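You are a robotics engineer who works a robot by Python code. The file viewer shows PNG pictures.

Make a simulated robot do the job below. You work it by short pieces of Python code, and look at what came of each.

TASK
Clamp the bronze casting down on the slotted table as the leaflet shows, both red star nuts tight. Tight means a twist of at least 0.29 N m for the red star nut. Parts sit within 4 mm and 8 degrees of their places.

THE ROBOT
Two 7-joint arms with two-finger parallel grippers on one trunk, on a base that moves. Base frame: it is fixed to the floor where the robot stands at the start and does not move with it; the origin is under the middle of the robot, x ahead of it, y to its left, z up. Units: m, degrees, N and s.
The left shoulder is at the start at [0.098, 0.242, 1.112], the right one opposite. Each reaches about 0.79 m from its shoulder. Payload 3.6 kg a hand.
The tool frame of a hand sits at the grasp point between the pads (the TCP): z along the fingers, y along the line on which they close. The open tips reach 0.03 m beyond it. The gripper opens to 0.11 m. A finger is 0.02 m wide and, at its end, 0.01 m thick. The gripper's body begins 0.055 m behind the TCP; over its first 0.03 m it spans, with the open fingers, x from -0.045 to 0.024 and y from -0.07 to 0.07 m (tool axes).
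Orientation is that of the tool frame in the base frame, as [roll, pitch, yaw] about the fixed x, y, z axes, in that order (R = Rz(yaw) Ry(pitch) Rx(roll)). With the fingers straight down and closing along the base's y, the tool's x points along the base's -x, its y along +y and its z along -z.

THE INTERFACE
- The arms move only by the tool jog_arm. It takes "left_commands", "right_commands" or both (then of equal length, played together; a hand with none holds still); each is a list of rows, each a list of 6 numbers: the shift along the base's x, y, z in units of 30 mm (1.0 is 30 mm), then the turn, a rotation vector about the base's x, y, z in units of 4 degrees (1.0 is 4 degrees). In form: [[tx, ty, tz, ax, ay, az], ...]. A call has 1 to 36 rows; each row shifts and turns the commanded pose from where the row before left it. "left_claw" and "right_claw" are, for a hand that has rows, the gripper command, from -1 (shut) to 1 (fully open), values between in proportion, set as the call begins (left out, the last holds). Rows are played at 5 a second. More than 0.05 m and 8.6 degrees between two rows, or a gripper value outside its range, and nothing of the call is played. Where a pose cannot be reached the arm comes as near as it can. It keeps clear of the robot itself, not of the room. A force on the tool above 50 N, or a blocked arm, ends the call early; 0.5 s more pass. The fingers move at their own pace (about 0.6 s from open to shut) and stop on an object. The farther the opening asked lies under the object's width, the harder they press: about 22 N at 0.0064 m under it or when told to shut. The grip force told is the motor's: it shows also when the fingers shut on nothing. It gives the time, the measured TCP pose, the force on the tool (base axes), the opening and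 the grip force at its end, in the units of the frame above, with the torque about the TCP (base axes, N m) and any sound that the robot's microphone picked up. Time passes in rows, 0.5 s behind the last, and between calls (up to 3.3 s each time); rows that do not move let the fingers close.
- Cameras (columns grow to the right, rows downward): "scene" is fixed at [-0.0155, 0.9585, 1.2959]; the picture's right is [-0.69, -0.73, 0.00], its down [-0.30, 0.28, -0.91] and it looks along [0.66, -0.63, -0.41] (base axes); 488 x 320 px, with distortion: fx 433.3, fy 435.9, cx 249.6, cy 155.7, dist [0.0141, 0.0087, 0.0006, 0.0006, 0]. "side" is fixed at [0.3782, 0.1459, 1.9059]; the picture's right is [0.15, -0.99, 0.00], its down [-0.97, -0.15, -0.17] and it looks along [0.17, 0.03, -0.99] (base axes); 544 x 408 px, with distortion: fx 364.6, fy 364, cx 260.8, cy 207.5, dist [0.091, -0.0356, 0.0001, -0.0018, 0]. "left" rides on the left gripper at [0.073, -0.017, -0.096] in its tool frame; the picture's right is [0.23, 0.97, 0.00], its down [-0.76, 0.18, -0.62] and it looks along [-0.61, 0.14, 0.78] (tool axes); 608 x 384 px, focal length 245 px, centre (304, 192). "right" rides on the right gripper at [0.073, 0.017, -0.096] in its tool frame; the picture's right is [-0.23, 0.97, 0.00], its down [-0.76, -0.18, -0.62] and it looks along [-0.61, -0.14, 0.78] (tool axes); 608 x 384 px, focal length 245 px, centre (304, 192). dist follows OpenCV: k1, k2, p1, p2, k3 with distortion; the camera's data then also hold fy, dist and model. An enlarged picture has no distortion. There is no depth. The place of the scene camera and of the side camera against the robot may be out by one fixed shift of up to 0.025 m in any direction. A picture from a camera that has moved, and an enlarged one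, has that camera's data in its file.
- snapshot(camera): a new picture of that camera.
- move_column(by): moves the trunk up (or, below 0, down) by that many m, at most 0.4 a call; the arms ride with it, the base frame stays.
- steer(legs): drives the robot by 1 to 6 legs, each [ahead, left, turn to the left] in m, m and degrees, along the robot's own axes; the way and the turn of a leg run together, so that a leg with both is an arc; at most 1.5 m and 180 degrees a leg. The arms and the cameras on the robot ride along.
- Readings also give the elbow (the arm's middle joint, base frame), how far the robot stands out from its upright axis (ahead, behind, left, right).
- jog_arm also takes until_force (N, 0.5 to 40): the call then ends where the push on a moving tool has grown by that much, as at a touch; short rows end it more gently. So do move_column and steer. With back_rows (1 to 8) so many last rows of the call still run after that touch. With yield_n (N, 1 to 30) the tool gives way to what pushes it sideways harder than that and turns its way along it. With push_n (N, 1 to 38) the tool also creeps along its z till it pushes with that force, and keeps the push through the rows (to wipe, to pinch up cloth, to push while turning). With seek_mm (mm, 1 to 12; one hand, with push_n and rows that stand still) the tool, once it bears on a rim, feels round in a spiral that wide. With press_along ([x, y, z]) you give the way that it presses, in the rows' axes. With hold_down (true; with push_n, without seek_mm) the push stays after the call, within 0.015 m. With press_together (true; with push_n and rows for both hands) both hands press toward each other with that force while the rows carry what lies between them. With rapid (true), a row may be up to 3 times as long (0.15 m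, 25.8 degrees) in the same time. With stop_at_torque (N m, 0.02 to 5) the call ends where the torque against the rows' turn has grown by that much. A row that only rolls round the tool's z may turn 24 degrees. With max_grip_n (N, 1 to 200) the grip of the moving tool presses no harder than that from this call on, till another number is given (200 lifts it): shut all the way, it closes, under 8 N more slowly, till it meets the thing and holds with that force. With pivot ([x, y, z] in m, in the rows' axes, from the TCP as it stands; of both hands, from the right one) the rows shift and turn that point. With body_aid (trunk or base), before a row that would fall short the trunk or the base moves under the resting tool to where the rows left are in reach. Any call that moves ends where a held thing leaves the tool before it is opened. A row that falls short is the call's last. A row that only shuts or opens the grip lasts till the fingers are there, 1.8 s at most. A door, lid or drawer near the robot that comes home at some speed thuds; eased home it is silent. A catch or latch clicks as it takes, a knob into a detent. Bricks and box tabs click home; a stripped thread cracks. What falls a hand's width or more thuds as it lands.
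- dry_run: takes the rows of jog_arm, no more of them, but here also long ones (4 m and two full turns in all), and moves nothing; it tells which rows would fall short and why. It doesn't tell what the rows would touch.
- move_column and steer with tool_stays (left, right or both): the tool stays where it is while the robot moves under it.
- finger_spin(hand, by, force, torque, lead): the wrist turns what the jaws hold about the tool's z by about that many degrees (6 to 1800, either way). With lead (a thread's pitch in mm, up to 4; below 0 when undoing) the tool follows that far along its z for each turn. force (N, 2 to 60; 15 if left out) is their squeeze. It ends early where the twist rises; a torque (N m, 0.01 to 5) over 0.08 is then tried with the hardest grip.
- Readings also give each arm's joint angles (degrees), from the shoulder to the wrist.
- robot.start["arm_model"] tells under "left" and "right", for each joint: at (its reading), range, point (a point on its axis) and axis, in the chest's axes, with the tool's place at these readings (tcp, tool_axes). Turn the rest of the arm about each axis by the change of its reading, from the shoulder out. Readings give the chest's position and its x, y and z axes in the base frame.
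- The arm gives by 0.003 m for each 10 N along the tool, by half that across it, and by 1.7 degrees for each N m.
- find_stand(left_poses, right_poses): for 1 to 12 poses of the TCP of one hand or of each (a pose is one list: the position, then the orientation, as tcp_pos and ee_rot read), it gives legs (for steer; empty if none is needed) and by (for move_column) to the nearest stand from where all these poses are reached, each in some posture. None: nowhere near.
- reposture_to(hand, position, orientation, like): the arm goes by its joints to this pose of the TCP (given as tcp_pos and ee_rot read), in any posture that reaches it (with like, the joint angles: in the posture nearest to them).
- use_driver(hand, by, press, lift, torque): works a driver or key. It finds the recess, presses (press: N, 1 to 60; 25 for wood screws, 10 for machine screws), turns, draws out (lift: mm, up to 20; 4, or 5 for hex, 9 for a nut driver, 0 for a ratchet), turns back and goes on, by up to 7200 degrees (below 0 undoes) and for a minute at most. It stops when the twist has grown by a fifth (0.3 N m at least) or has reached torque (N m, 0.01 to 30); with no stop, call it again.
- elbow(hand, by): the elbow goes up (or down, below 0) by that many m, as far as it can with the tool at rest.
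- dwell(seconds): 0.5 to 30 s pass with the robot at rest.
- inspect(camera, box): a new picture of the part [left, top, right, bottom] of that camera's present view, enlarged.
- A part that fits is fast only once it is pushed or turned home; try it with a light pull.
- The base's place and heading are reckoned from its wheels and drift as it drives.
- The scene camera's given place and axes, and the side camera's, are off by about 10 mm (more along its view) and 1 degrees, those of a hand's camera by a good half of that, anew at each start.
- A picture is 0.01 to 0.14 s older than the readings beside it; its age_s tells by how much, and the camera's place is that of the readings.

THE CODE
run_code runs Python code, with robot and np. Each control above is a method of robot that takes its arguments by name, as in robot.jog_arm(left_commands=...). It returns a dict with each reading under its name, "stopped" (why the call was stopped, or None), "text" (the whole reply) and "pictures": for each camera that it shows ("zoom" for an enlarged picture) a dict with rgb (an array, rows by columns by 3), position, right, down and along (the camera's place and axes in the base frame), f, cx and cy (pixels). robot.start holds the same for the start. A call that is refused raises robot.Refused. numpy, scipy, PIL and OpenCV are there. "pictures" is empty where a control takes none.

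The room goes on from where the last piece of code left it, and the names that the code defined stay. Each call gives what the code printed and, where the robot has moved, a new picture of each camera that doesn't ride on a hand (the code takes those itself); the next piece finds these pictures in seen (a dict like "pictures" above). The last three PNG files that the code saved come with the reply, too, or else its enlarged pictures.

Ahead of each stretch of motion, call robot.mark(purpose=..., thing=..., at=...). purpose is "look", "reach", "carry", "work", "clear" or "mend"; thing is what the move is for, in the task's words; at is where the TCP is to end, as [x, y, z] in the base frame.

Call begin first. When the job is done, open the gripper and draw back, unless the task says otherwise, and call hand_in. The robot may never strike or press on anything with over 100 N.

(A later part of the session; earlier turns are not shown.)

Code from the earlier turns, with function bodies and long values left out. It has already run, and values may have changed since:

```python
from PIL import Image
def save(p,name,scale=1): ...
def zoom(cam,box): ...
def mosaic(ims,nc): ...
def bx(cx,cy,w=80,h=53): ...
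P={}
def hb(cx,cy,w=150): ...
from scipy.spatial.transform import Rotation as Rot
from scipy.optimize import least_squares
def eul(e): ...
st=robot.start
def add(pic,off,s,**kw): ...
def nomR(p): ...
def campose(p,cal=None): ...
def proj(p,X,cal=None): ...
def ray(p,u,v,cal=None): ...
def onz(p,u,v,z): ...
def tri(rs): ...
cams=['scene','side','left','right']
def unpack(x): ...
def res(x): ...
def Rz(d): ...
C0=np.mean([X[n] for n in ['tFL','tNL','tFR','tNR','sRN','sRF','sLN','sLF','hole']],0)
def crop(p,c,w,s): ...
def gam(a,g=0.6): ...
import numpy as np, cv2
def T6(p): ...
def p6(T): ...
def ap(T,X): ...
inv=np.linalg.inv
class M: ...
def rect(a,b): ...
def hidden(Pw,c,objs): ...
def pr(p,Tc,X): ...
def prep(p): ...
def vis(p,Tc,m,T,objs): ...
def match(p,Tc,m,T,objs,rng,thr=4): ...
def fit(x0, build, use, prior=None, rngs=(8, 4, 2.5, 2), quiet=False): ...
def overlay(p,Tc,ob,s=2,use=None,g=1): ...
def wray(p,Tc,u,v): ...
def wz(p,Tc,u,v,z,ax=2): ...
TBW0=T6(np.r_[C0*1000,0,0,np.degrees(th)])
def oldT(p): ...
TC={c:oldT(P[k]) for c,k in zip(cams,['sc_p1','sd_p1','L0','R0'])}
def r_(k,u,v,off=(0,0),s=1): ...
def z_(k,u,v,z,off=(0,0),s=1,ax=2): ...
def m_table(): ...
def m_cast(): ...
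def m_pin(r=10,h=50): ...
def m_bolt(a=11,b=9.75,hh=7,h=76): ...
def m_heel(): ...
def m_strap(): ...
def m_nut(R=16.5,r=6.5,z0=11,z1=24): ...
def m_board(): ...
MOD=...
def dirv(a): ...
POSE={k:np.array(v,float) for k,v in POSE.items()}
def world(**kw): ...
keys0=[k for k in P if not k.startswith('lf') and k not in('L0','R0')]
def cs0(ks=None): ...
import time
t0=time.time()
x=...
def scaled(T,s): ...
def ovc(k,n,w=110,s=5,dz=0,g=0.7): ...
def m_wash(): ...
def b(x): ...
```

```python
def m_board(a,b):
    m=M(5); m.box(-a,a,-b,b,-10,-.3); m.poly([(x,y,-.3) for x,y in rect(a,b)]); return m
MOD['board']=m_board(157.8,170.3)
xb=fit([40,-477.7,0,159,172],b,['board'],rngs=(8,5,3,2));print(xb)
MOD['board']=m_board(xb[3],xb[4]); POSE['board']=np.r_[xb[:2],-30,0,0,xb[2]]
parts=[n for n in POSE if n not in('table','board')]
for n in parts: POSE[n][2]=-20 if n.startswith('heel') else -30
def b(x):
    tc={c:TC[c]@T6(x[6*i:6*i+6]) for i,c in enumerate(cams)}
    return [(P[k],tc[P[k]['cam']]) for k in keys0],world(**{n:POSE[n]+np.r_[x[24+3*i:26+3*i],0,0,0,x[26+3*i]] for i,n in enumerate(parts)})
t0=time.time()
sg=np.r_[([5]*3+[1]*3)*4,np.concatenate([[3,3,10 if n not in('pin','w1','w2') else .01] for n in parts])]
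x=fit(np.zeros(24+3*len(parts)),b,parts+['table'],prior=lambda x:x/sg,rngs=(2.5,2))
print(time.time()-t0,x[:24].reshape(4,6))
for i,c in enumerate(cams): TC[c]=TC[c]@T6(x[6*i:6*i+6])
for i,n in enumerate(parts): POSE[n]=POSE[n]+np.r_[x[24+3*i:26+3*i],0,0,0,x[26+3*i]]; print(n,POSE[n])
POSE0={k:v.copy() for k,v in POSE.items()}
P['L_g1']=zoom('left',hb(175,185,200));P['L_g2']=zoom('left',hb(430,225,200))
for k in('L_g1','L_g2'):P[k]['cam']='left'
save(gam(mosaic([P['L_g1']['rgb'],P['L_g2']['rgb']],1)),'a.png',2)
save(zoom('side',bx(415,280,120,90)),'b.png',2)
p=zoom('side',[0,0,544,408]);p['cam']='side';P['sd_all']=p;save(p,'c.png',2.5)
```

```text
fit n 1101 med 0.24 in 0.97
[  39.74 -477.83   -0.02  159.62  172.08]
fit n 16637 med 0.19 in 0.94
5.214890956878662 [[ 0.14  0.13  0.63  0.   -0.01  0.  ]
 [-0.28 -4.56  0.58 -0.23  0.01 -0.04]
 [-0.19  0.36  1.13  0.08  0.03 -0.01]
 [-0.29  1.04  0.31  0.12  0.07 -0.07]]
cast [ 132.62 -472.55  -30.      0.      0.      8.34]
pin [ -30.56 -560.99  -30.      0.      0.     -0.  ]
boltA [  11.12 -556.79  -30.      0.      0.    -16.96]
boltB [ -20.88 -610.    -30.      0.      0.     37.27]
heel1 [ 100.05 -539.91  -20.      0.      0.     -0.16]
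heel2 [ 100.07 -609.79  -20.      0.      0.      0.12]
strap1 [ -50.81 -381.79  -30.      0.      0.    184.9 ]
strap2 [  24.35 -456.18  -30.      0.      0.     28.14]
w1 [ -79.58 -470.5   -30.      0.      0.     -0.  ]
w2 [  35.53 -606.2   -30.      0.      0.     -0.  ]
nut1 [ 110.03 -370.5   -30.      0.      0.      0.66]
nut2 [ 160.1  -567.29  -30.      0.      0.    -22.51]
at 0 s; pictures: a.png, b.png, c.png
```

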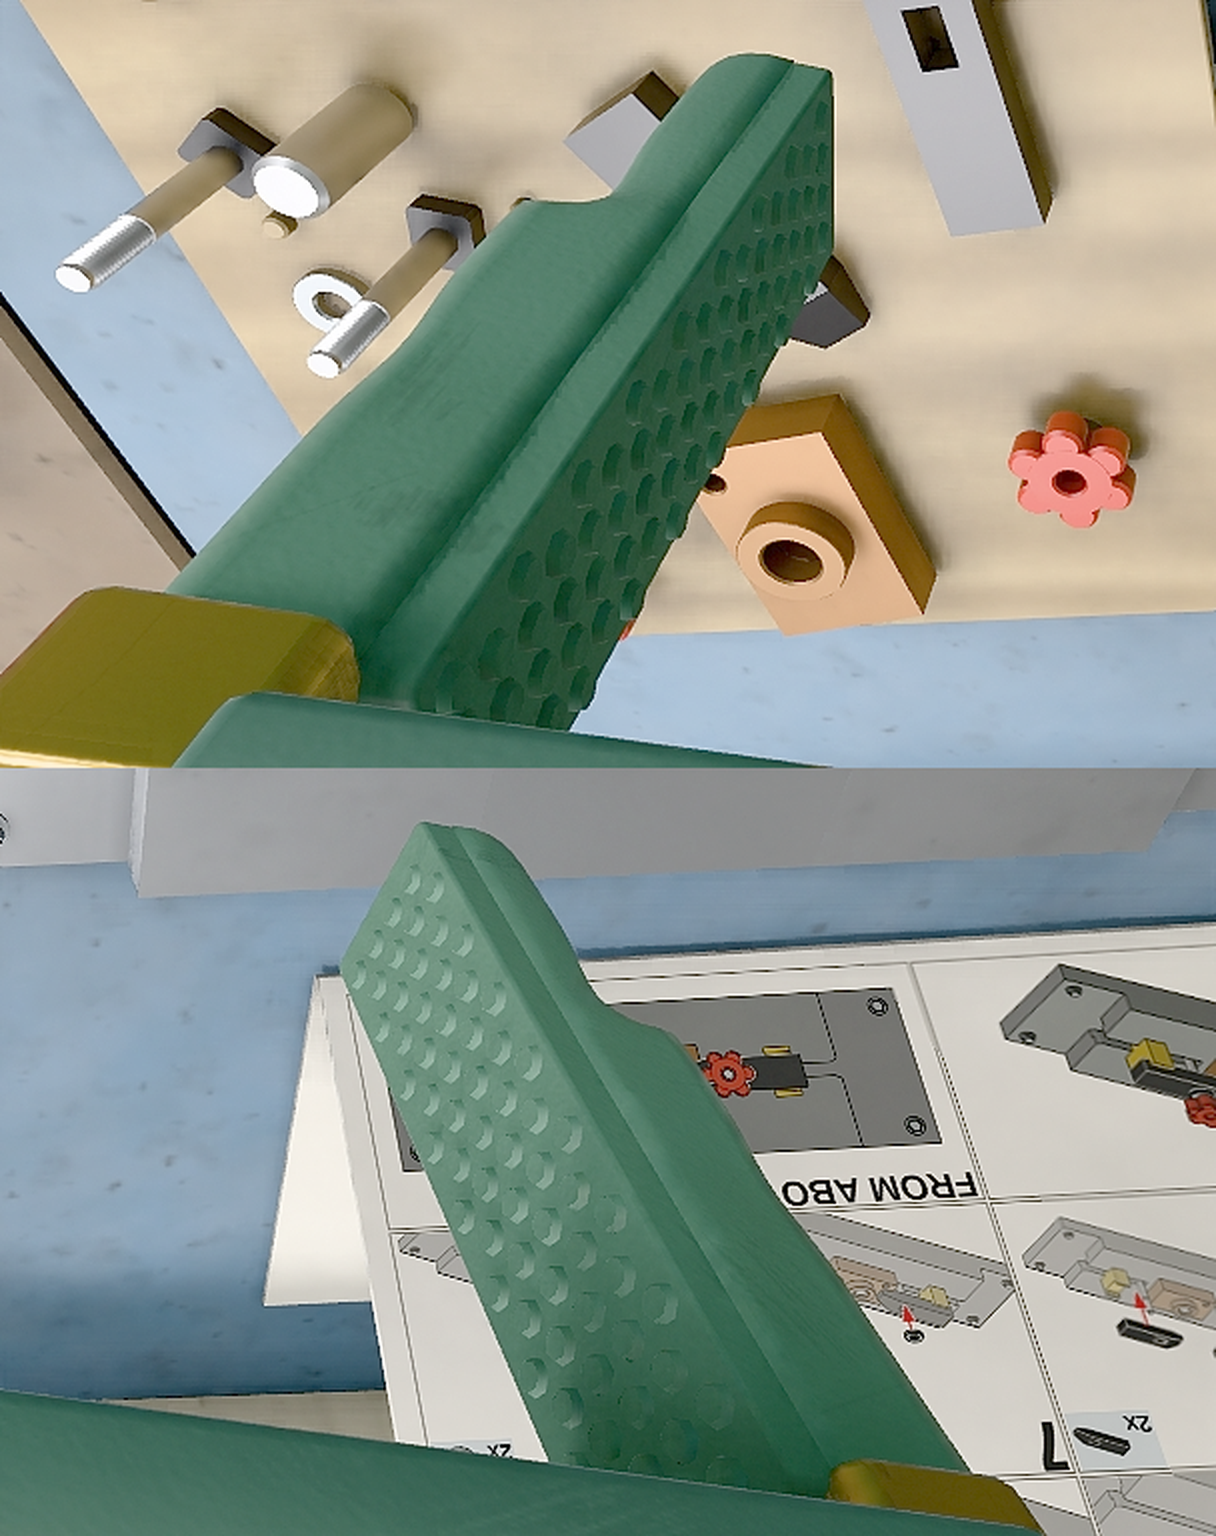

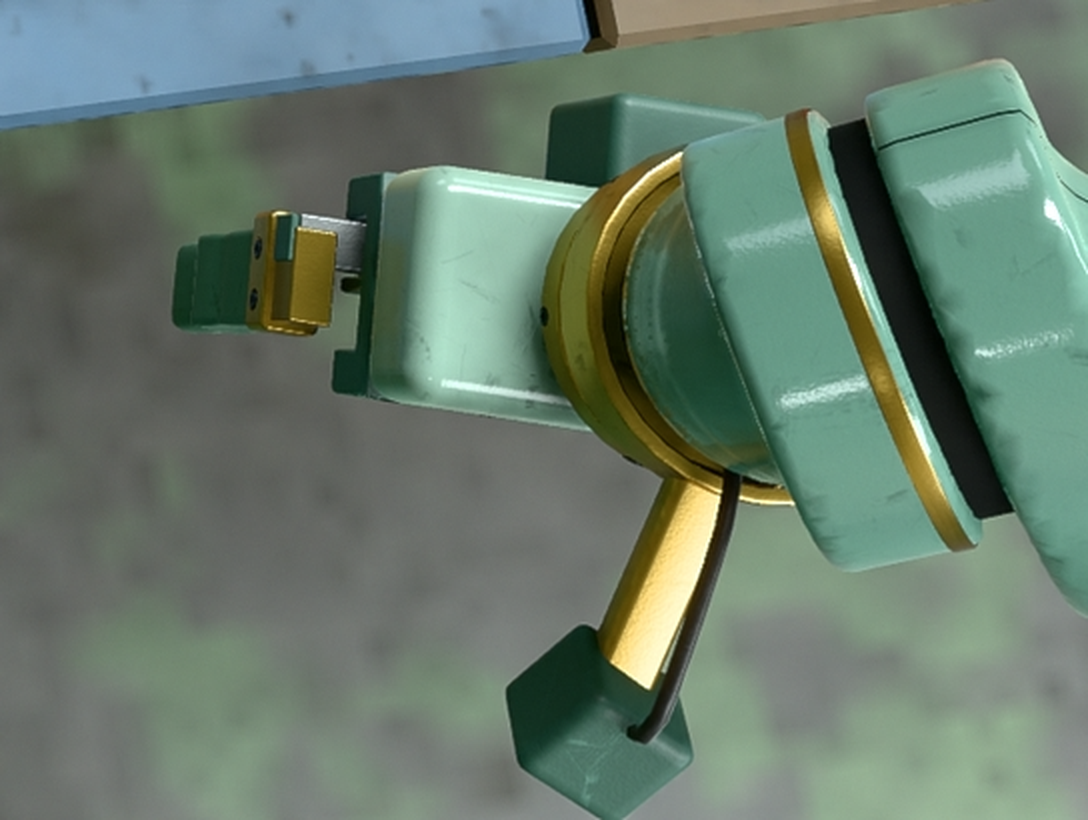

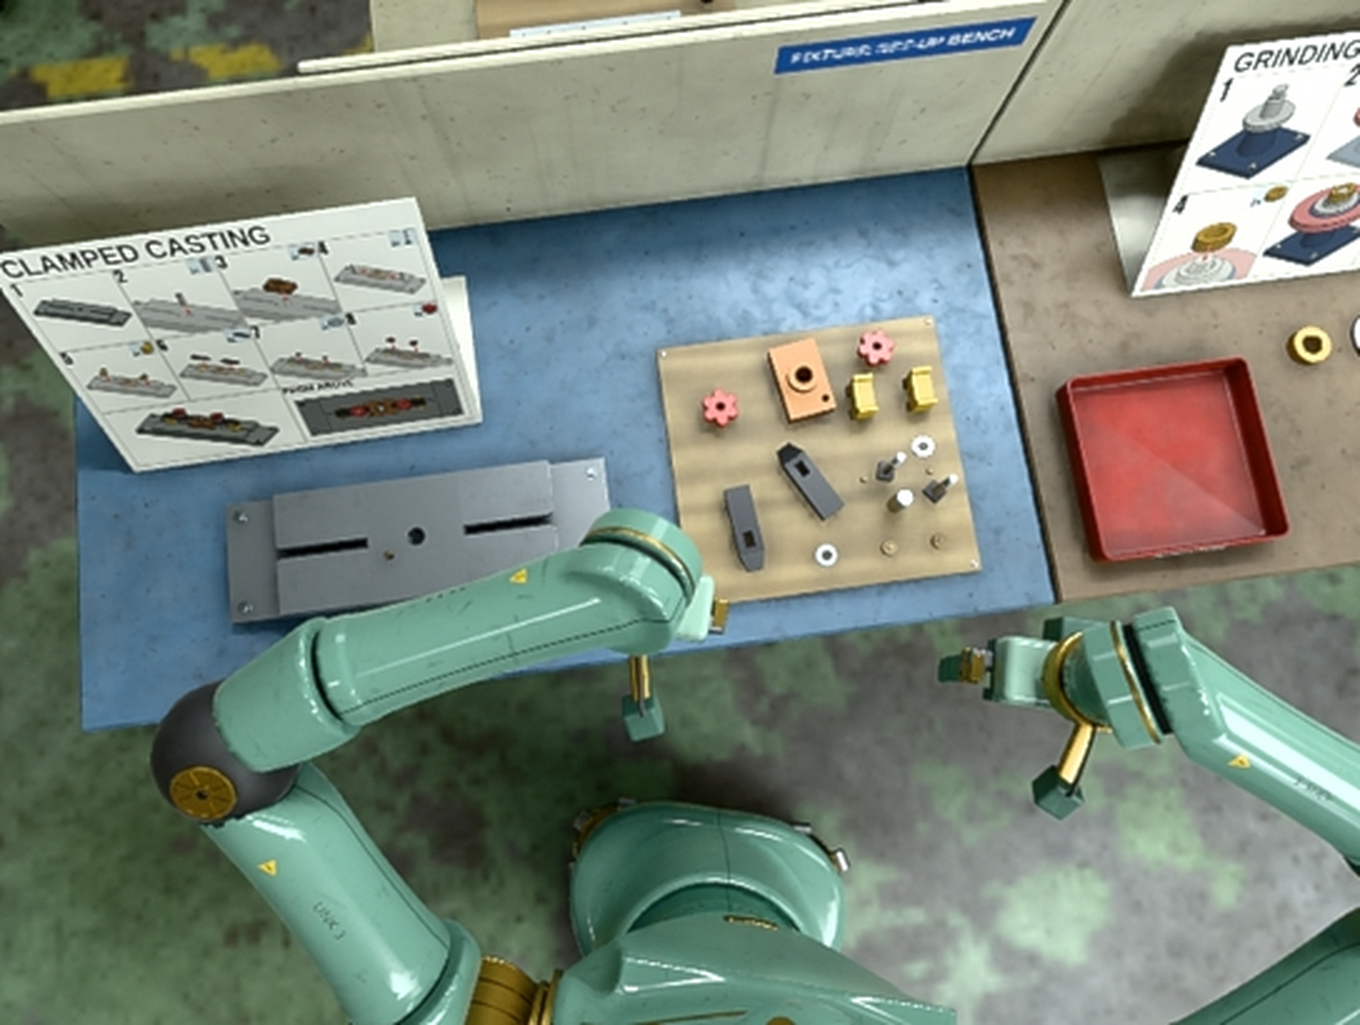

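```python
def Ttool(r,h='left'): return T6(np.r_[np.array(r[h+'_tcp_pos'])*1000,r[h+'_ee_rot']])
def Tnom(p):
    T=np.eye(4);T[:3,:3]=nomR(p);T[:3,3]=np.array(p['position'])*1000;return T
print('tool->nomcam\n',inv(Ttool(st))@Tnom(P['L0']))
print('tool->nomcam R\n',inv(Ttool(st,'right'))@Tnom(P['R0']))
HE=inv(Ttool(st))@TBW0@TC['left']; print(HE)
for k,pts,y in [('L_g1',[(833,70),(834,257),(415,690),(575,725)],-55),('L_g2',[(421,53),(340,197),(775,715),(545,690)],55)]:
    for u,v in pts: print(k,wz(P[k],HE,u/2,v/2,y,1))
for k,pts in [('L_g1',[(790,60),(720,58),(640,150),(612,197),(520,205),(400,350),(175,585)]),('L_g2',[(460,58),(510,80),(605,235),(670,262),(960,700)])]:
    for u,v in pts: print(k,'outer',wz(P[k],HE,u/2,v/2,10,0))
print('bench',[z_('sd_all',*q,-40,s=2.5) for q in [(83,727),(1055,598),(968,167),(135,470),(483,422)]])
P['sc_all']=zoom('scene',[0,0,488,320]);P['sc_all']['cam']='scene'
print('leaf top',tri([r_('sd_all',414,198,s=2.5),r_('sc_all',158,73)]))
print('base front',ap(TBW0,z_('sd_all',715,805,-600,s=2.5)))
AM=st['arm_model']
def fk(q,h='left',pts=False):
    a=AM[h];R=np.eye(3);t=np.zeros(3);ps=[];ax=[]
    for i in range(7):
        p=np.array(a['point'][i]);w=np.array(a['axis'][i]);w=w/np.linalg.norm(w)
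        ps.append(R@p+t);ax.append(R@w)
        Ri=cv2.Rodrigues(w*np.radians(q[i]-a['at'][i]))[0]
        t=t+R@(p-Ri@p);R=R@Ri
    pos=R@np.array(a['tcp'])+t;Ro=R@np.array(a['tool_axes']).T
    return (pos,Ro,np.array(ps),np.array(ax)) if pts else (pos,Ro)
Rc=np.array(st['chest axes']).T;pc=np.array(st['chest position'])
np.set_printoptions(precision=3)
for h in('left','right'):
    o=fk(AM[h]['at'],h,True);print(Rc@o[0]+pc,'\n',Rc@o[1],'\n',o[2]@Rc.T+pc,'\n',o[3]@Rc.T)
```

```text
tool->nomcam
 [[  0.23  -0.76  -0.61  72.33]
 [  0.97   0.18   0.14 -15.04]
 [  0.    -0.62   0.78 -94.27]
 [  0.     0.     0.     1.  ]]
tool->nomcam R
 [[ -0.23  -0.76  -0.61  72.  ]
 [  0.97  -0.18  -0.14  16.9 ]
 [  0.    -0.62   0.78 -96.8 ]
 [  0.     0.     0.     1.  ]]
[[  0.23  -0.77  -0.6   78.66]
 [  0.97   0.17   0.14 -16.05]
 [ -0.01  -0.62   0.79 -95.85]
 [  0.     0.     0.     1.  ]]
L_g1 [  4.15 -55.    43.48]
L_g1 [-18.41 -55.    43.86]
L_g1 [  4.4  -55.   -38.49]
L_g1 [-17.67 -55.   -22.6 ]
L_g2 [16.24 55.   21.44]
L_g2 [-1.58 55.   21.53]
L_g2 [ 14.78  55.   -46.89]
L_g2 [ -2.34  55.   -34.34]
L_g1 outer [ 10.   -55.84  32.79]
L_g1 outer [ 10.   -61.27  30.55]
L_g1 outer [ 10.   -61.57  12.87]
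L_g1 outer [ 10.   -60.88   5.51]
L_g1 outer [ 10.   -66.15   2.24]
L_g1 outer [ 10.   -65.57 -16.31]
L_g1 outer [ 10.   -66.21 -38.18]
L_g2 outer [10.   66.73 33.78]
L_g2 outer [10.   71.45 31.24]
L_g2 outer [10.   70.99  6.31]
L_g2 outer [10.   76.37  3.97]
L_g2 outer [ 10.    75.94 -40.02]
bench [array([-165.52,  408.47,  -40.  ]), array([-163.63, -732.26,  -40.  ]), array([ 394.2 , -734.26,  -40.  ]), array([131.96, 339.26, -40.  ]), array([137.4 , -84.28, -40.  ])]
leaf top [285.91 -80.71 226.25]
base front [208.48  11.46 240.33]
[0.451 0.165 1.135] 
 [[-1.    -0.001  0.001]
 [-0.001  1.    -0.   ]
 [-0.001 -0.    -1.   ]] 
 [[0.098 0.174 1.112]
 [0.098 0.242 1.112]
 [0.156 0.3   1.157]
 [0.309 0.411 1.271]
 [0.369 0.341 1.299]
 [0.451 0.165 1.325]
 [0.451 0.165 1.27 ]] 
 [[ 0.    -1.     0.   ]
 [-0.615  0.     0.788]
 [-0.622 -0.614 -0.485]
 [ 0.532  0.123 -0.838]
 [-0.419  0.898 -0.135]
 [-0.831  0.244  0.5  ]
 [-0.001  0.     1.   ]]
[ 0.441 -0.163  1.121] 
 [[-1. -0. -0.]
 [-0.  1. -0.]
 [ 0. -0. -1.]] 
 [[ 0.098 -0.173  1.112]
 [ 0.098 -0.241  1.112]
 [ 0.16  -0.301  1.149]
 [ 0.321 -0.418  1.243]
 [ 0.376 -0.344  1.274]
 [ 0.441 -0.163  1.311]
 [ 0.441 -0.163  1.256]] 
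 [[ 0.    -1.     0.   ]
 [ 0.507  0.    -0.862]
 [ 0.664 -0.638  0.39 ]
 [-0.502  0.006  0.865]
 [ 0.336  0.923  0.188]
 [-0.375  0.78  -0.5  ]
 [-0.    -0.    -1.   ]]
at 0 s; pictures: 050_zoom.png
```

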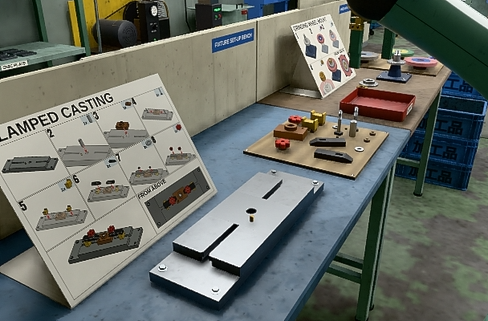

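```python
D0=np.diag([-1.,1,-1])
def Tw(u,v,z,phi):
    T=np.eye(4);T[:3,:3]=Rz(phi)@D0;T[:3,3]=[u,v,z];return T
def row(Ta,Tb): return [*((Tb[:3,3]-Ta[:3,3])/30),*(np.degrees(Rot.from_matrix(Tb[:3,:3]@Ta[:3,:3].T).as_rotvec())/4)]
lim=np.array(AM['left']['range'])
def ik(Tb,q0,sw=None,it=40):
    # Tb in base(start) mm ; sw: wanted elbow height rel. shoulder
    pos=Rc.T@(Tb[:3,3]/1000-pc);Ro=Rc.T@Tb[:3,:3];q=np.array(q0,float)
    for _ in range(it):
        p,R,ps,ax=fk(q,pts=True)
        e=np.r_[pos-p,Rot.from_matrix(Ro@R.T).as_rotvec()*.3];J=np.r_[np.cross(ax,p-ps).T,ax.T*.3]
        if sw is not None:
            Je=np.zeros(7);Je[:3]=np.cross(ax[:3],ps[3]-ps[:3])@Rc[2];J=np.r_[J,Je[None]*.3];e=np.r_[e,.3*(sw-(ps[3]-ps[1])@Rc[2])]
        if np.linalg.norm(e)<1e-4:break
        d=np.degrees(J.T@np.linalg.solve(J@J.T+1e-5*np.eye(len(e)),e));q+=d*min(1,15/np.abs(d).max())
    return q,np.linalg.norm(e[:6])
def stand(u,v,hd): return inv(T6([u,v,-C0[2]*1000,0,0,hd]))
tests=dict(pin=(-31,-561,20,0),cast=(133,-473,5,0),heel2=(100,-610,15,0),nut2=(160,-567,5,0),w1=(-80,-470,0,0),s1=(-35,-380,0,0),mid=(0,-280,100,0),entR=(0,-180,50,0),ctr=(0,0,35,0),nutL=(0,66,80,0),entL=(0,180,50,0))
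np.set_printoptions(precision=0)
S_=stand(-470,-470,-16.2)
for br,q0 in [('A',AM['left']['at']),('B',[140,38,-99,103,70,120,0])]:
  for sw in(0.0,0.08):
    print(br,sw)
    for n,t in tests.items():
        q,e=ik(S_@Tw(*t),q0,sw);print('  ',n,q,round(e,3))
np.set_printoptions(precision=2)
Ts=[Ttool(st)]+[S_@Tw(*t) for t in tests.values()]
print(robot.dry_run(left_commands=[row(a,b) for a,b in zip(Ts,Ts[1:])]))
```

```text
A 0.0
   pin [ 104.   19. -103.  105.  116.  -93.  131.] 0.0
   cast [ 104.   28. -107.   81.  120.  -88.   94.] 0.0
   heel2 [ 104.    6. -107.   64.  125.  -90.  100.] 0.0
   nut2 [ 105.    7. -113.   53.  131.  -87.   85.] 0.0
   w1 [ 105.   32. -109.  128.  106.  -89.  139.] 0.0
   s1 [ 105.   52. -111.  130.  105.  -89.  121.] 0.0
   mid [ 101.   74.  -85.  130.  130. -114.  110.] 0.0
   entR [  70.   91.  -65.  127.  118. -101.   84.] 0.0
   ctr [ 280.   73. -276.  106.  118.  -97.   45.] 0.0
   nutL [ 282.   72. -270.   94.  125. -109.   37.] 0.0
   entL [ 279.   79. -274.   63.  125. -100.    8.] 0.0
A 0.08
   pin [ 120.   12. -122.  105.  121.  -70.  121.] 0.0
   cast [ 122.   18. -139.   81.  138.  -63.   78.] 0.0
   heel2 [ 122.   -7. -145.   64.  159.  -64.   78.] 0.0
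   nut2 [ 122.  -19. -181.   54.  205.  -62.   46.] 0.014
   w1 [ 122.   24. -128.  128.  105.  -66.  133.] 0.0
   s1 [ 127.   43. -137.  130.  103.  -66.  116.] 0.0
   mid [ 147.   68. -137.  130.  126.  -92.   97.] 0.0
   entR [ 184.   73. -188.  127.  116.  -79.   75.] 0.0
   ctr [ 226.   69. -239.  106.  122.  -74.   34.] 0.0
   nutL [ 234.   68. -242.   94.  131.  -85.   24.] 0.0
   entL [ 200.   71. -232.   63.  152.  -75.  -10.] 0.0
B 0.0
   pin [ 87. -30.  -5.  39. -86. 174. -13.] 0.776
   cast [ 94. -24.   7.  22. -85. 177.  -2.] 0.833
   heel2 [ 96. -28.  -0.  17. -98. 192. -25.] 0.847
   nut2 [ 97. -27.  12.  15. -89. 179.  -4.] 0.848
   w1 [ 89.  -3. -54.  66. -59. 168. -47.] 0.729
   s1 [ 89.   5. -55.  69. -51. 168. -44.] 0.752
   mid [ 88.   4. -37.  72. -46. 171. -27.] 0.686
   entR [ 87.  19. -47.  83. -37. 170. -33.] 0.738
   ctr [ 87.  36. -54.  93. -24. 170. -31.] 0.808
   nutL [ 89.  41. -52.  94. -17. 171. -28.] 0.803
   entL [ 91.  51. -60.  98.  -9. 171. -25.] 0.886
B 0.08
   pin [ 97. -15. -53.  38. -48. 170. -31.] 0.81
   cast [ 97. -22.   1.  17. -83. 179.  -7.] 0.854
   heel2 [ 99. -27.  -2.  14. -96. 191. -24.] 0.858
   nut2 [ 99. -26.  18.  12. -86. 172.   4.] 0.851
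   w1 [ 90.  -2. -57.  65. -71. 182. -64.] 0.738
   s1 [ 92.   6. -60.  68. -46. 168. -44.] 0.769
   mid [ 95.  11. -54.  71. -36. 170. -34.] 0.736
   entR [ 93.  22. -59.  81. -31. 169. -36.] 0.777
   ctr [ 94.  38. -64.  92. -19. 169. -33.] 0.846
   nutL [ 97.  43. -64.  94. -12. 170. -30.] 0.846
   entL [100.  52. -72.  98.  -4. 170. -26.] 0.922
{'stopped': None, 'text': 'every row is in reach', 'every row is in reach': '', 'pictures': {}}
at 0 s; pictures: scene, side
```

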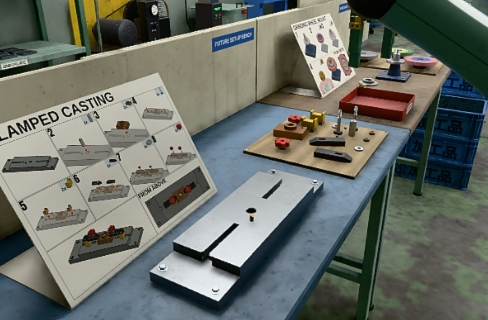

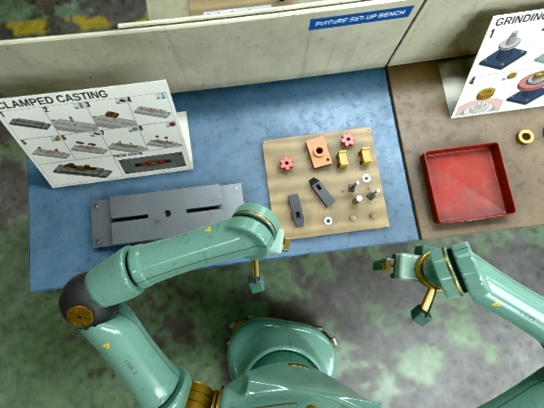

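```python
np.set_printoptions(precision=0)
seq=[(-31,-561,30,-30),(0,0,40,-30),(133,-473,5,8),(0,0,35,-90),(11,-557,50,-17),(0,-185,60,-90),(-21,-610,50,-53),(0,185,60,0),(100,-610,15,-90),(0,112,35,-90),(24,-456,2,28),(0,80,55,-90),(-80,-470,0,0),(0,66,70,0),(160,-567,10,-22),(0,66,85,0)]
for hd in(-16,-8,0):
    sh=np.array([-310,-255.]);c=sh-(Rz(hd)@[98,242,0])[:2];S_=stand(*c,hd);print(hd,c)
    for sw in(-.06,):
        q=AM['left']['at']
        for n,t in tests.items():
            q,e=ik(S_@Tw(*t),q,sw);el=ap(inv(S_),(Rc@fk(q,pts=True)[2][3]+pc)*1000);print('  ',n,q,round(e,3),el)
    for k in range(0,16,4):
        Ts=[Ttool(st)]+[S_@Tw(*t) for t in seq[max(0,k-1):k+4]]
        print(robot.dry_run(left_commands=[row(a,b) for a,b in zip(Ts,Ts[1:])])['text'])
print('legs',[z_('L0',*q,-840,s=1.7) for q in [(765,38),(340,66)]],z_('R0',495,750-653,-840,s=1.7),z_('sc_all',417,193,-840))
np.set_printoptions(precision=2)
save(mosaic([zoom('left',[100,0,260,90])['rgb'],zoom('left',[420,0,580,90])['rgb'],zoom('right',[180,30,360,150])['rgb'],zoom('scene',[250,130,488,320])['rgb']],2),'a.png')
print(robot.find_stand(left_poses=[[*(p6(TBW0@Tw(*t))[:3]/1000),*p6(TBW0@Tw(*t))[3:]] for t in seq[2:12]+seq[14:]]))
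```

```text
-16 [-471. -461.]
   pin [  91.   18.  -88.  103.  115. -111.  137.] 0.0 [  -3. -273.  212.]
   cast [  90.   28.  -84.   79.  113. -106.  101.] 0.0 [  -5. -219.  212.]
   heel2 [  91.    4.  -83.   61.  112. -109.  107.] 0.0 [ -16. -345.  212.]
   nut2 [  91.    6.  -81.   49.  110. -107.   93.] 0.0 [ -13. -336.  212.]
   w1 [  91.   33.  -94.  126.  109. -105.  143.] 0.0 [  -9. -190.  212.]
   s1 [  86.   52.  -89.  129.  108. -106.  126.] 0.0 [-49. -92. 212.]
   mid [  70.   67.  -49.  129.  137. -135.  123.] 0.0 [-108.  -23.  212.]
   entR [  14.   79.   -2.  127.  121. -119.   93.] 0.0 [-196.   31.  212.]
   ctr [ -43.   70.   58.  107.  118. -115.   54.] 0.0 [-284.   52.  212.]
   nutL [ -40.   70.   66.   96.  125. -129.   49.] 0.0 [-283.   52.  212.]
   entL [ -29.   73.   57.   66.  114. -120.   19.] 0.0 [-256.   48.  212.]
every row is in reach
every row is in reach
every row is in reach
every row is in reach
-8 [-441. -481.]
   pin [  92.   10.  -90.  103.  115. -111.  137.] 0.0 [  -3. -273.  212.]
   cast [  91.   20.  -86.   79.  113. -106.  101.] 0.0 [  -5. -219.  212.]
   heel2 [  91.   -4.  -84.   61.  112. -109.  107.] 0.0 [ -16. -345.  212.]
   nut2 [  91.   -2.  -83.   49.  110. -107.   93.] 0.0 [ -13. -336.  212.]
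   w1 [  91.   25.  -96.  126.  109. -105.  143.] 0.0 [  -9. -190.  212.]
   s1 [  89.   44.  -92.  129.  108. -106.  126.] 0.0 [-49. -92. 212.]
   mid [  78.   60.  -57.  129.  137. -135.  123.] 0.0 [-108.  -23.  212.]
   entR [  49.   76.  -37.  127.  121. -119.   93.] 0.0 [-196.   31.  212.]
   ctr [ -25.   76.   39.  107.  118. -115.   54.] 0.0 [-284.   52.  212.]
   nutL [ -21.   75.   47.   96.  125. -129.   49.] 0.0 [-283.   52.  212.]
   entL [  -2.   77.   28.   66.  114. -120.   19.] 0.0 [-256.   48.  212.]
every row is in reach
left hand would fall short: row 4 (row 4: the arm would meet the other arm; short by 0.02 m and 2.0 degrees; another posture of the arm reaches the last pose; with body_aid the robot looks for a place from which the rows are in reach)
every row is in reach
every row is in reach
0 [-408. -497.]
   pin [  92.    2.  -91.  103.  115. -111.  137.] 0.0 [  -3. -273.  212.]
   cast [  91.   12.  -88.   79.  113. -106.  101.] 0.0 [  -5. -219.  212.]
   heel2 [  91.  -11.  -86.   61.  112. -109.  107.] 0.0 [ -16. -345.  212.]
   nut2 [  91.  -10.  -84.   49.  110. -107.   93.] 0.0 [ -13. -336.  212.]
   w1 [  92.   17.  -98.  126.  109. -105.  143.] 0.0 [  -9. -190.  212.]
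   s1 [  90.   37.  -94.  129.  108. -106.  126.] 0.0 [-49. -92. 212.]
   mid [  82.   53.  -63.  129.  137. -135.  123.] 0.0 [-108.  -23.  212.]
   entR [  68.   70.  -57.  127.  121. -119.   93.] 0.0 [-196.   31.  212.]
   ctr [   9.   79.    4.  107.  118. -115.   54.] 0.0 [-284.   52.  212.]
   nutL [  11.   78.   13.   96.  125. -129.   49.] 0.0 [-283.   52.  212.]
   entL [  34.   77.   -8.   66.  114. -120.   19.] 0.0 [-256.   48.  212.]
every row is in reach
left hand would fall short: row 2, 4 (row 2: the arm would meet the other arm; short by 0.01 m and 1.0 degrees; another posture of the arm reaches the last pose; with body_aid the robot looks for a place from which the rows are in reach)
every row is in reach
every row is in reach
legs [array([-113.,  365., -840.]), array([-111., -687., -840.])] [-128. -685. -840.] [ -102. -1860.  -840.]
{'stopped': None, 'text': 'legs: [[0.3, -0.15, 0.0]]\nby: 0.0', 'legs': [[0.3, -0.15, 0.0]], 'by': 0.0, 'pictures': {}}
at 0 s; pictures: scene, side, a.png
```

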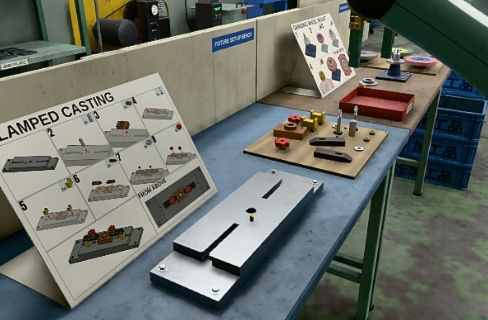

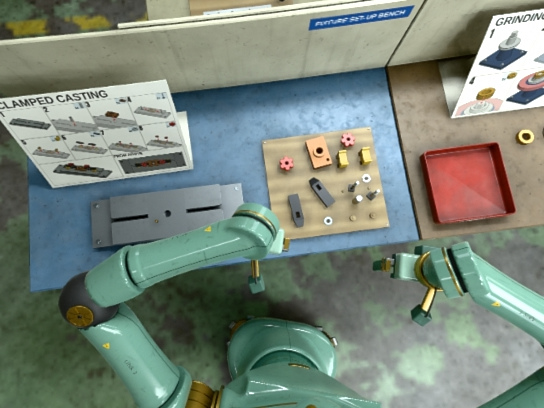

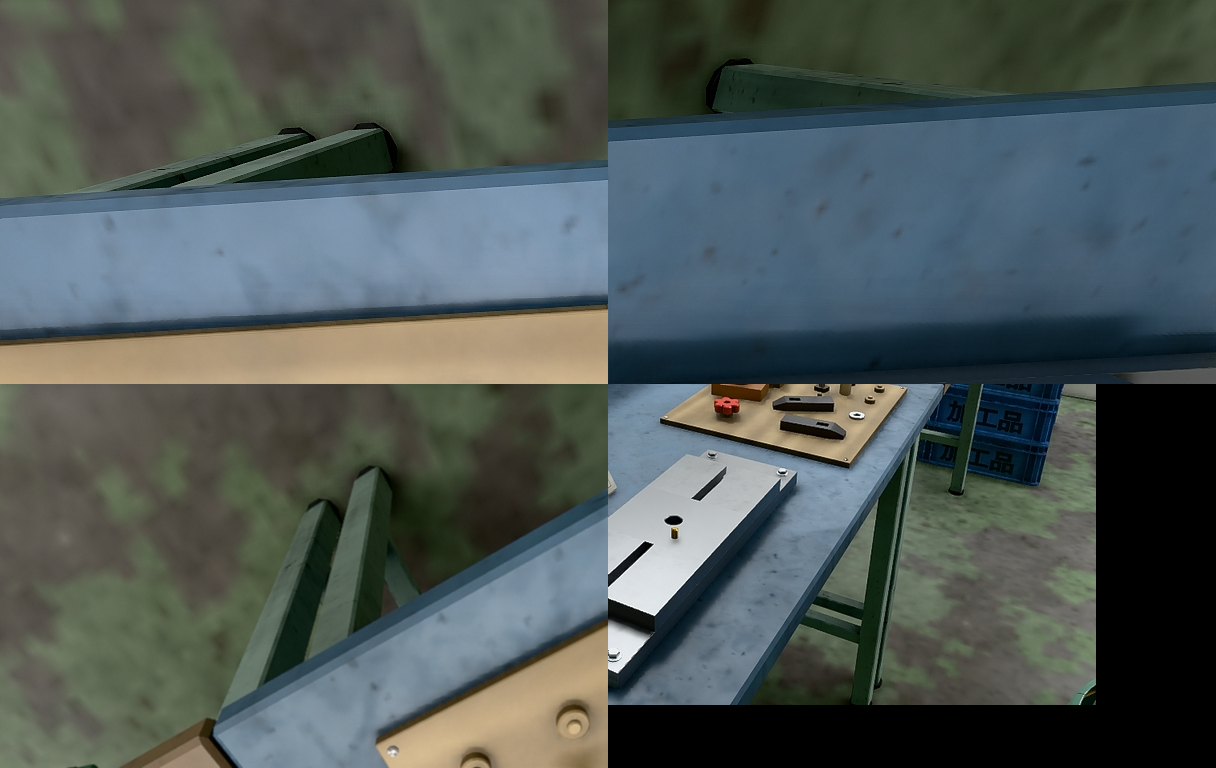

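```python
P['L_h1']=zoom('left',hb(195,152,102));P['L_h2']=zoom('left',hb(410,192,102))
for k in('L_h1','L_h2'):P[k]['cam']='left'
def m_fing(g,w=10,zt=30,near=True):
    m=M(1)
    for s in(1,-1):
        y=s*g/2
        m.line((-w,y,zt),(w,y,zt),1.5); m.line((-w,y,zt),(-w,y,-20),1.5)
        if near: m.line((w,y,zt),(w,y,-35),1.5); m.line((w,y,zt),(w,y+s*4.5,zt),1)
    return m
FP=[('L_g1',(833,69),(10,-55,30)),('L_g1',(834,258),(-10,-55,30)),('L_g2',(421,52),(10,55,30)),('L_g2',(339,197),(-10,55,30))]
FL=[('L_g1',(415,690),(10,-55)),('L_g1',(575,725),(-10,-55)),('L_g2',(775,715),(10,55)),('L_g2',(545,690),(-10,55))]
for srot in(.05,5):
    def rs(x):
        T=T6(x[:6]*[1,1,1,0,0,0])@HE@T6(x[:6]*[0,0,0,1,1,1]);r=[]
        for k,uv,Xp in FP: r+=list(pr(P[k],T,np.array(Xp)*[x[6]/10,1,1])-np.array(uv)/2)
        for i,(k,uv,Xp) in enumerate(FL): r+=list(pr(P[k],T,[Xp[0]*x[6]/10,Xp[1],x[7+i]])-np.array(uv)/2)
        return np.r_[r,x[3:6]/srot]
    so=least_squares(rs,np.r_[np.zeros(6),10,-40,-30,-40,-30]);print(so.x,so.fun)
    x=so.x
    if srot==.05: HE1=T6(x[:6]*[1,1,1,0,0,0])@HE@T6(x[:6]*[0,0,0,1,1,1])
print(HE1)
ks=['L_g1','L_g2','L_h1','L_h2']
for k in ks: prep(P[k]);P[k]['m'][:]=False
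ob={'f':(m_fing(110),np.eye(4))}
save(mosaic([overlay(P[k],HE1,ob,1.5,g=.6) for k in ks],2),'a.png')
```

```text
[ -2.17  -3.9    1.26  -0.04  -0.08  -0.     9.56 -43.08 -29.24 -42.98 -29.48] [-0.12  1.3  -0.5  -3.53 -2.61  2.02 -2.06  2.23  1.15  0.77 -0.92 -0.51  3.74 -2.09 -1.35  0.57 -0.8  -1.61 -0.06]
[ -0.86  -1.96   2.09  -0.56  -0.96   0.21   9.64 -42.36 -28.83 -42.75 -29.29] [-0.69  2.31  0.55 -2.43  0.04 -0.56  0.55  0.52  0.26  0.17 -0.25 -0.14  1.48 -0.8  -2.2   0.9  -0.11 -0.19  0.04]
[[  0.22  -0.77  -0.6   76.48]
 [  0.97   0.17   0.14 -19.94]
 [ -0.01  -0.62   0.79 -94.59]
 [  0.     0.     0.     1.  ]]
at 0 s; pictures: a.png
```

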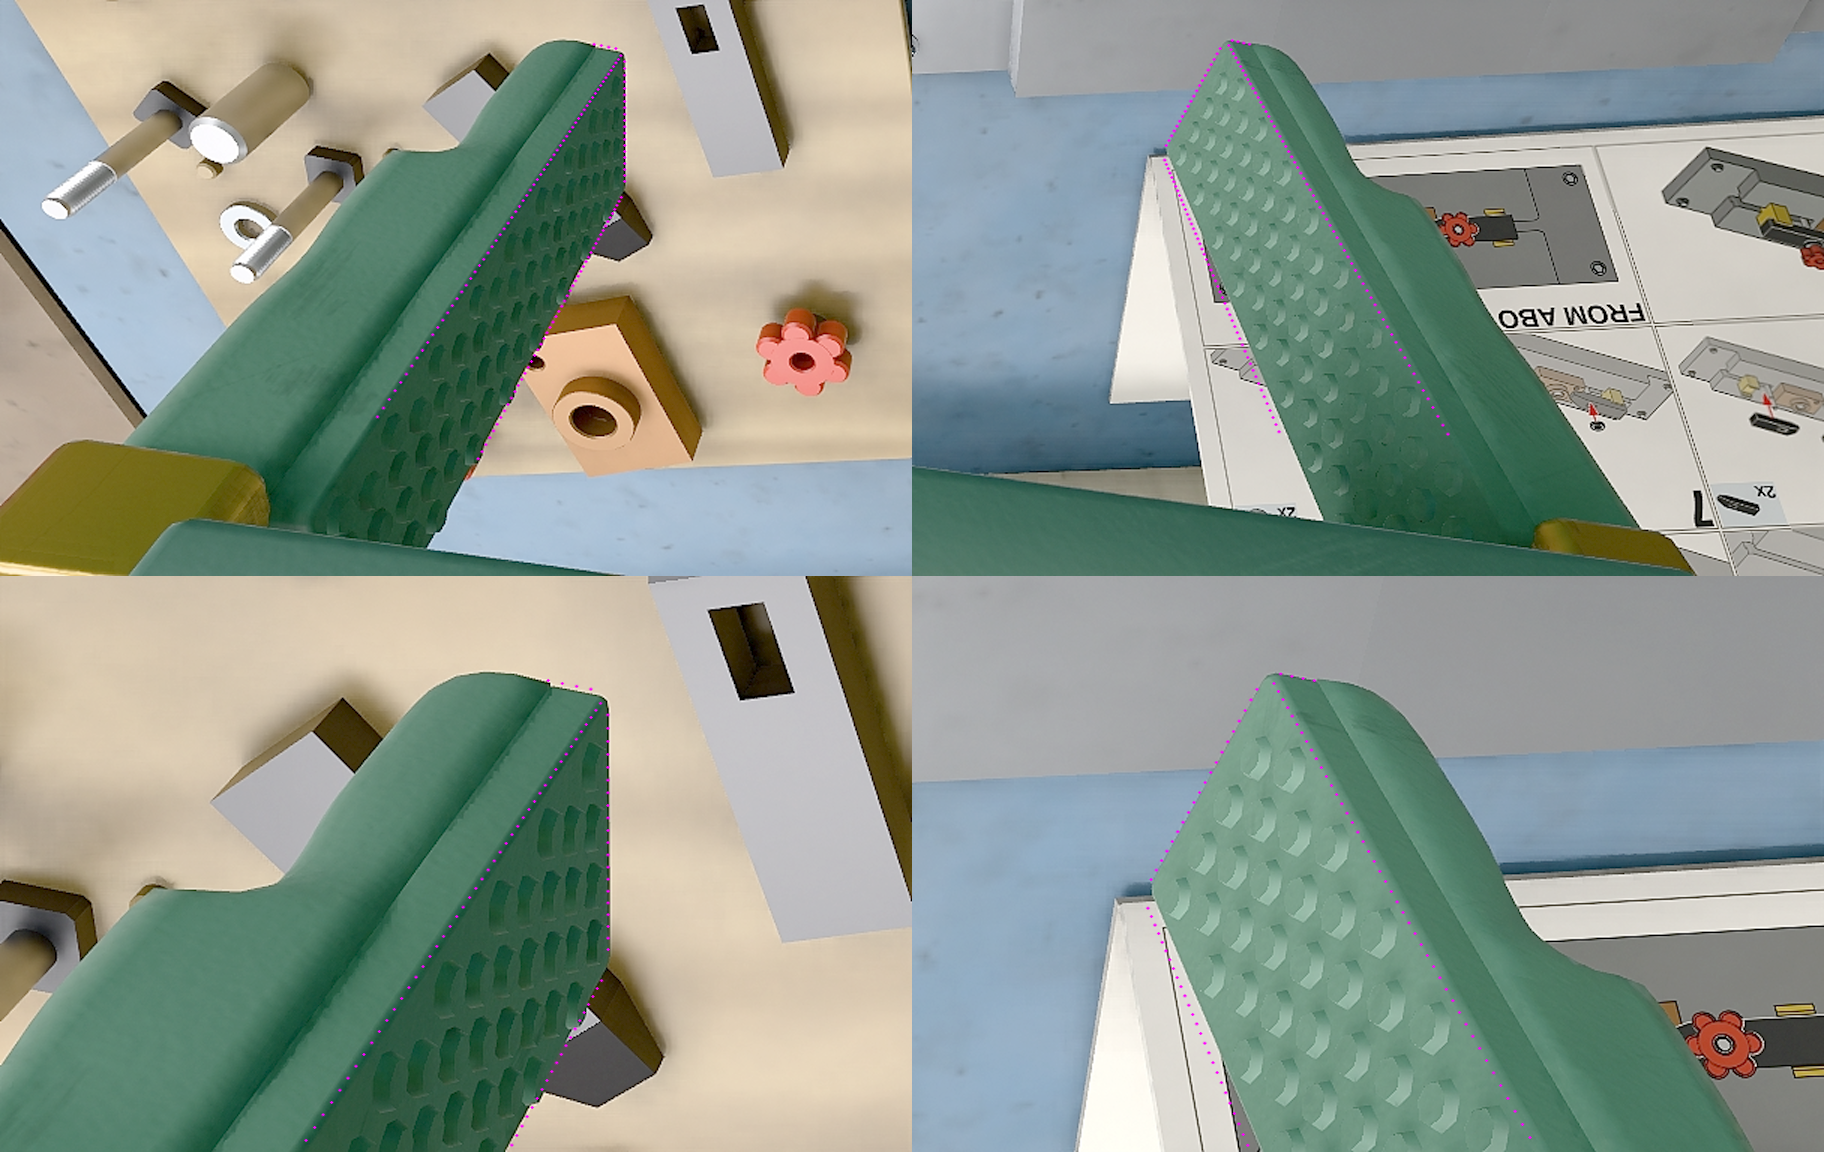

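```python
HE2=T6(x[:6]*[1,1,1,0,0,0])@HE@T6(x[:6]*[0,0,0,1,1,1])
tgt=ap(TBW0,[-410,-474,0])[:2]/1000; print(tgt)
cur=np.array(st['robot x, y, heading'])
d=(Rz(-cur[2]-4)@np.r_[tgt-cur[:2],0])[:2]; print(d)
robot.mark(purpose='reach',thing='locating pin',at=[round(float(a),3) for a in ap(TBW0,[-30.6,-561,30])/1000])
r=robot.steer(legs=[[float(d[0]),float(d[1]),16.2]])
print(r['text'])
L1=robot.snapshot(camera='left')['pictures']['left'];L1['cam']='left';save(L1,'a.png',2)
print(inv(Ttool(r))@Tnom(L1))
```

```text
[ 0.25 -0.13]
[ 0.25 -0.14]
time: 3.9
left_tcp_pos: [0.6553, 0.1753, 1.1348]
left_ee_rot: [-180.0, -0.1, -164.0]
left_ft_force: [-1.4, 0.1, 0.0]
left_wrist_torque: [0.02, 0.0, -0.03]
left_finger_gap: 0.1099
left_grasp_force: 0.0
left_joint angles: [140.6, 37.9, -99.0, 103.0, 163.7, -120.9, 106.4]
left_elbow: [0.4527, 0.3738, 1.2701]
right_tcp_pos: [0.7349, -0.1415, 1.121]
right_ee_rot: [-180.0, -0.2, -163.9]
right_ft_force: [0.1, -0.2, 0.2]
right_wrist_torque: [-0.01, 0.03, 0.01]
right_finger_gap: 0.1098
right_grasp_force: 0.1
right_joint angles: [133.0, 39.6, -90.5, 107.0, -106.0, 125.8, -154.3]
right_elbow: [0.6908, -0.4221, 1.2433]
trunk travel left (down, up): [-0.229, 0.534]
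robot x, y, heading: [0.2676, -0.1088, 16.1]
stands out: [0.508, 0.306, 0.477, 0.479]
chest position: [0.3431, -0.085, 1.1158]
chest axes: [[0.9374, 0.2704, -0.2193], [-0.2771, 0.9608, 0.0002], [0.2108, 0.0606, 0.9757]]
[[  0.23  -0.76  -0.61  72.03]
 [  0.97   0.18   0.14 -15.18]
 [ -0.    -0.62   0.78 -95.47]
 [  0.     0.     0.     1.  ]]
at 4 s; pictures: scene, side, a.png
```

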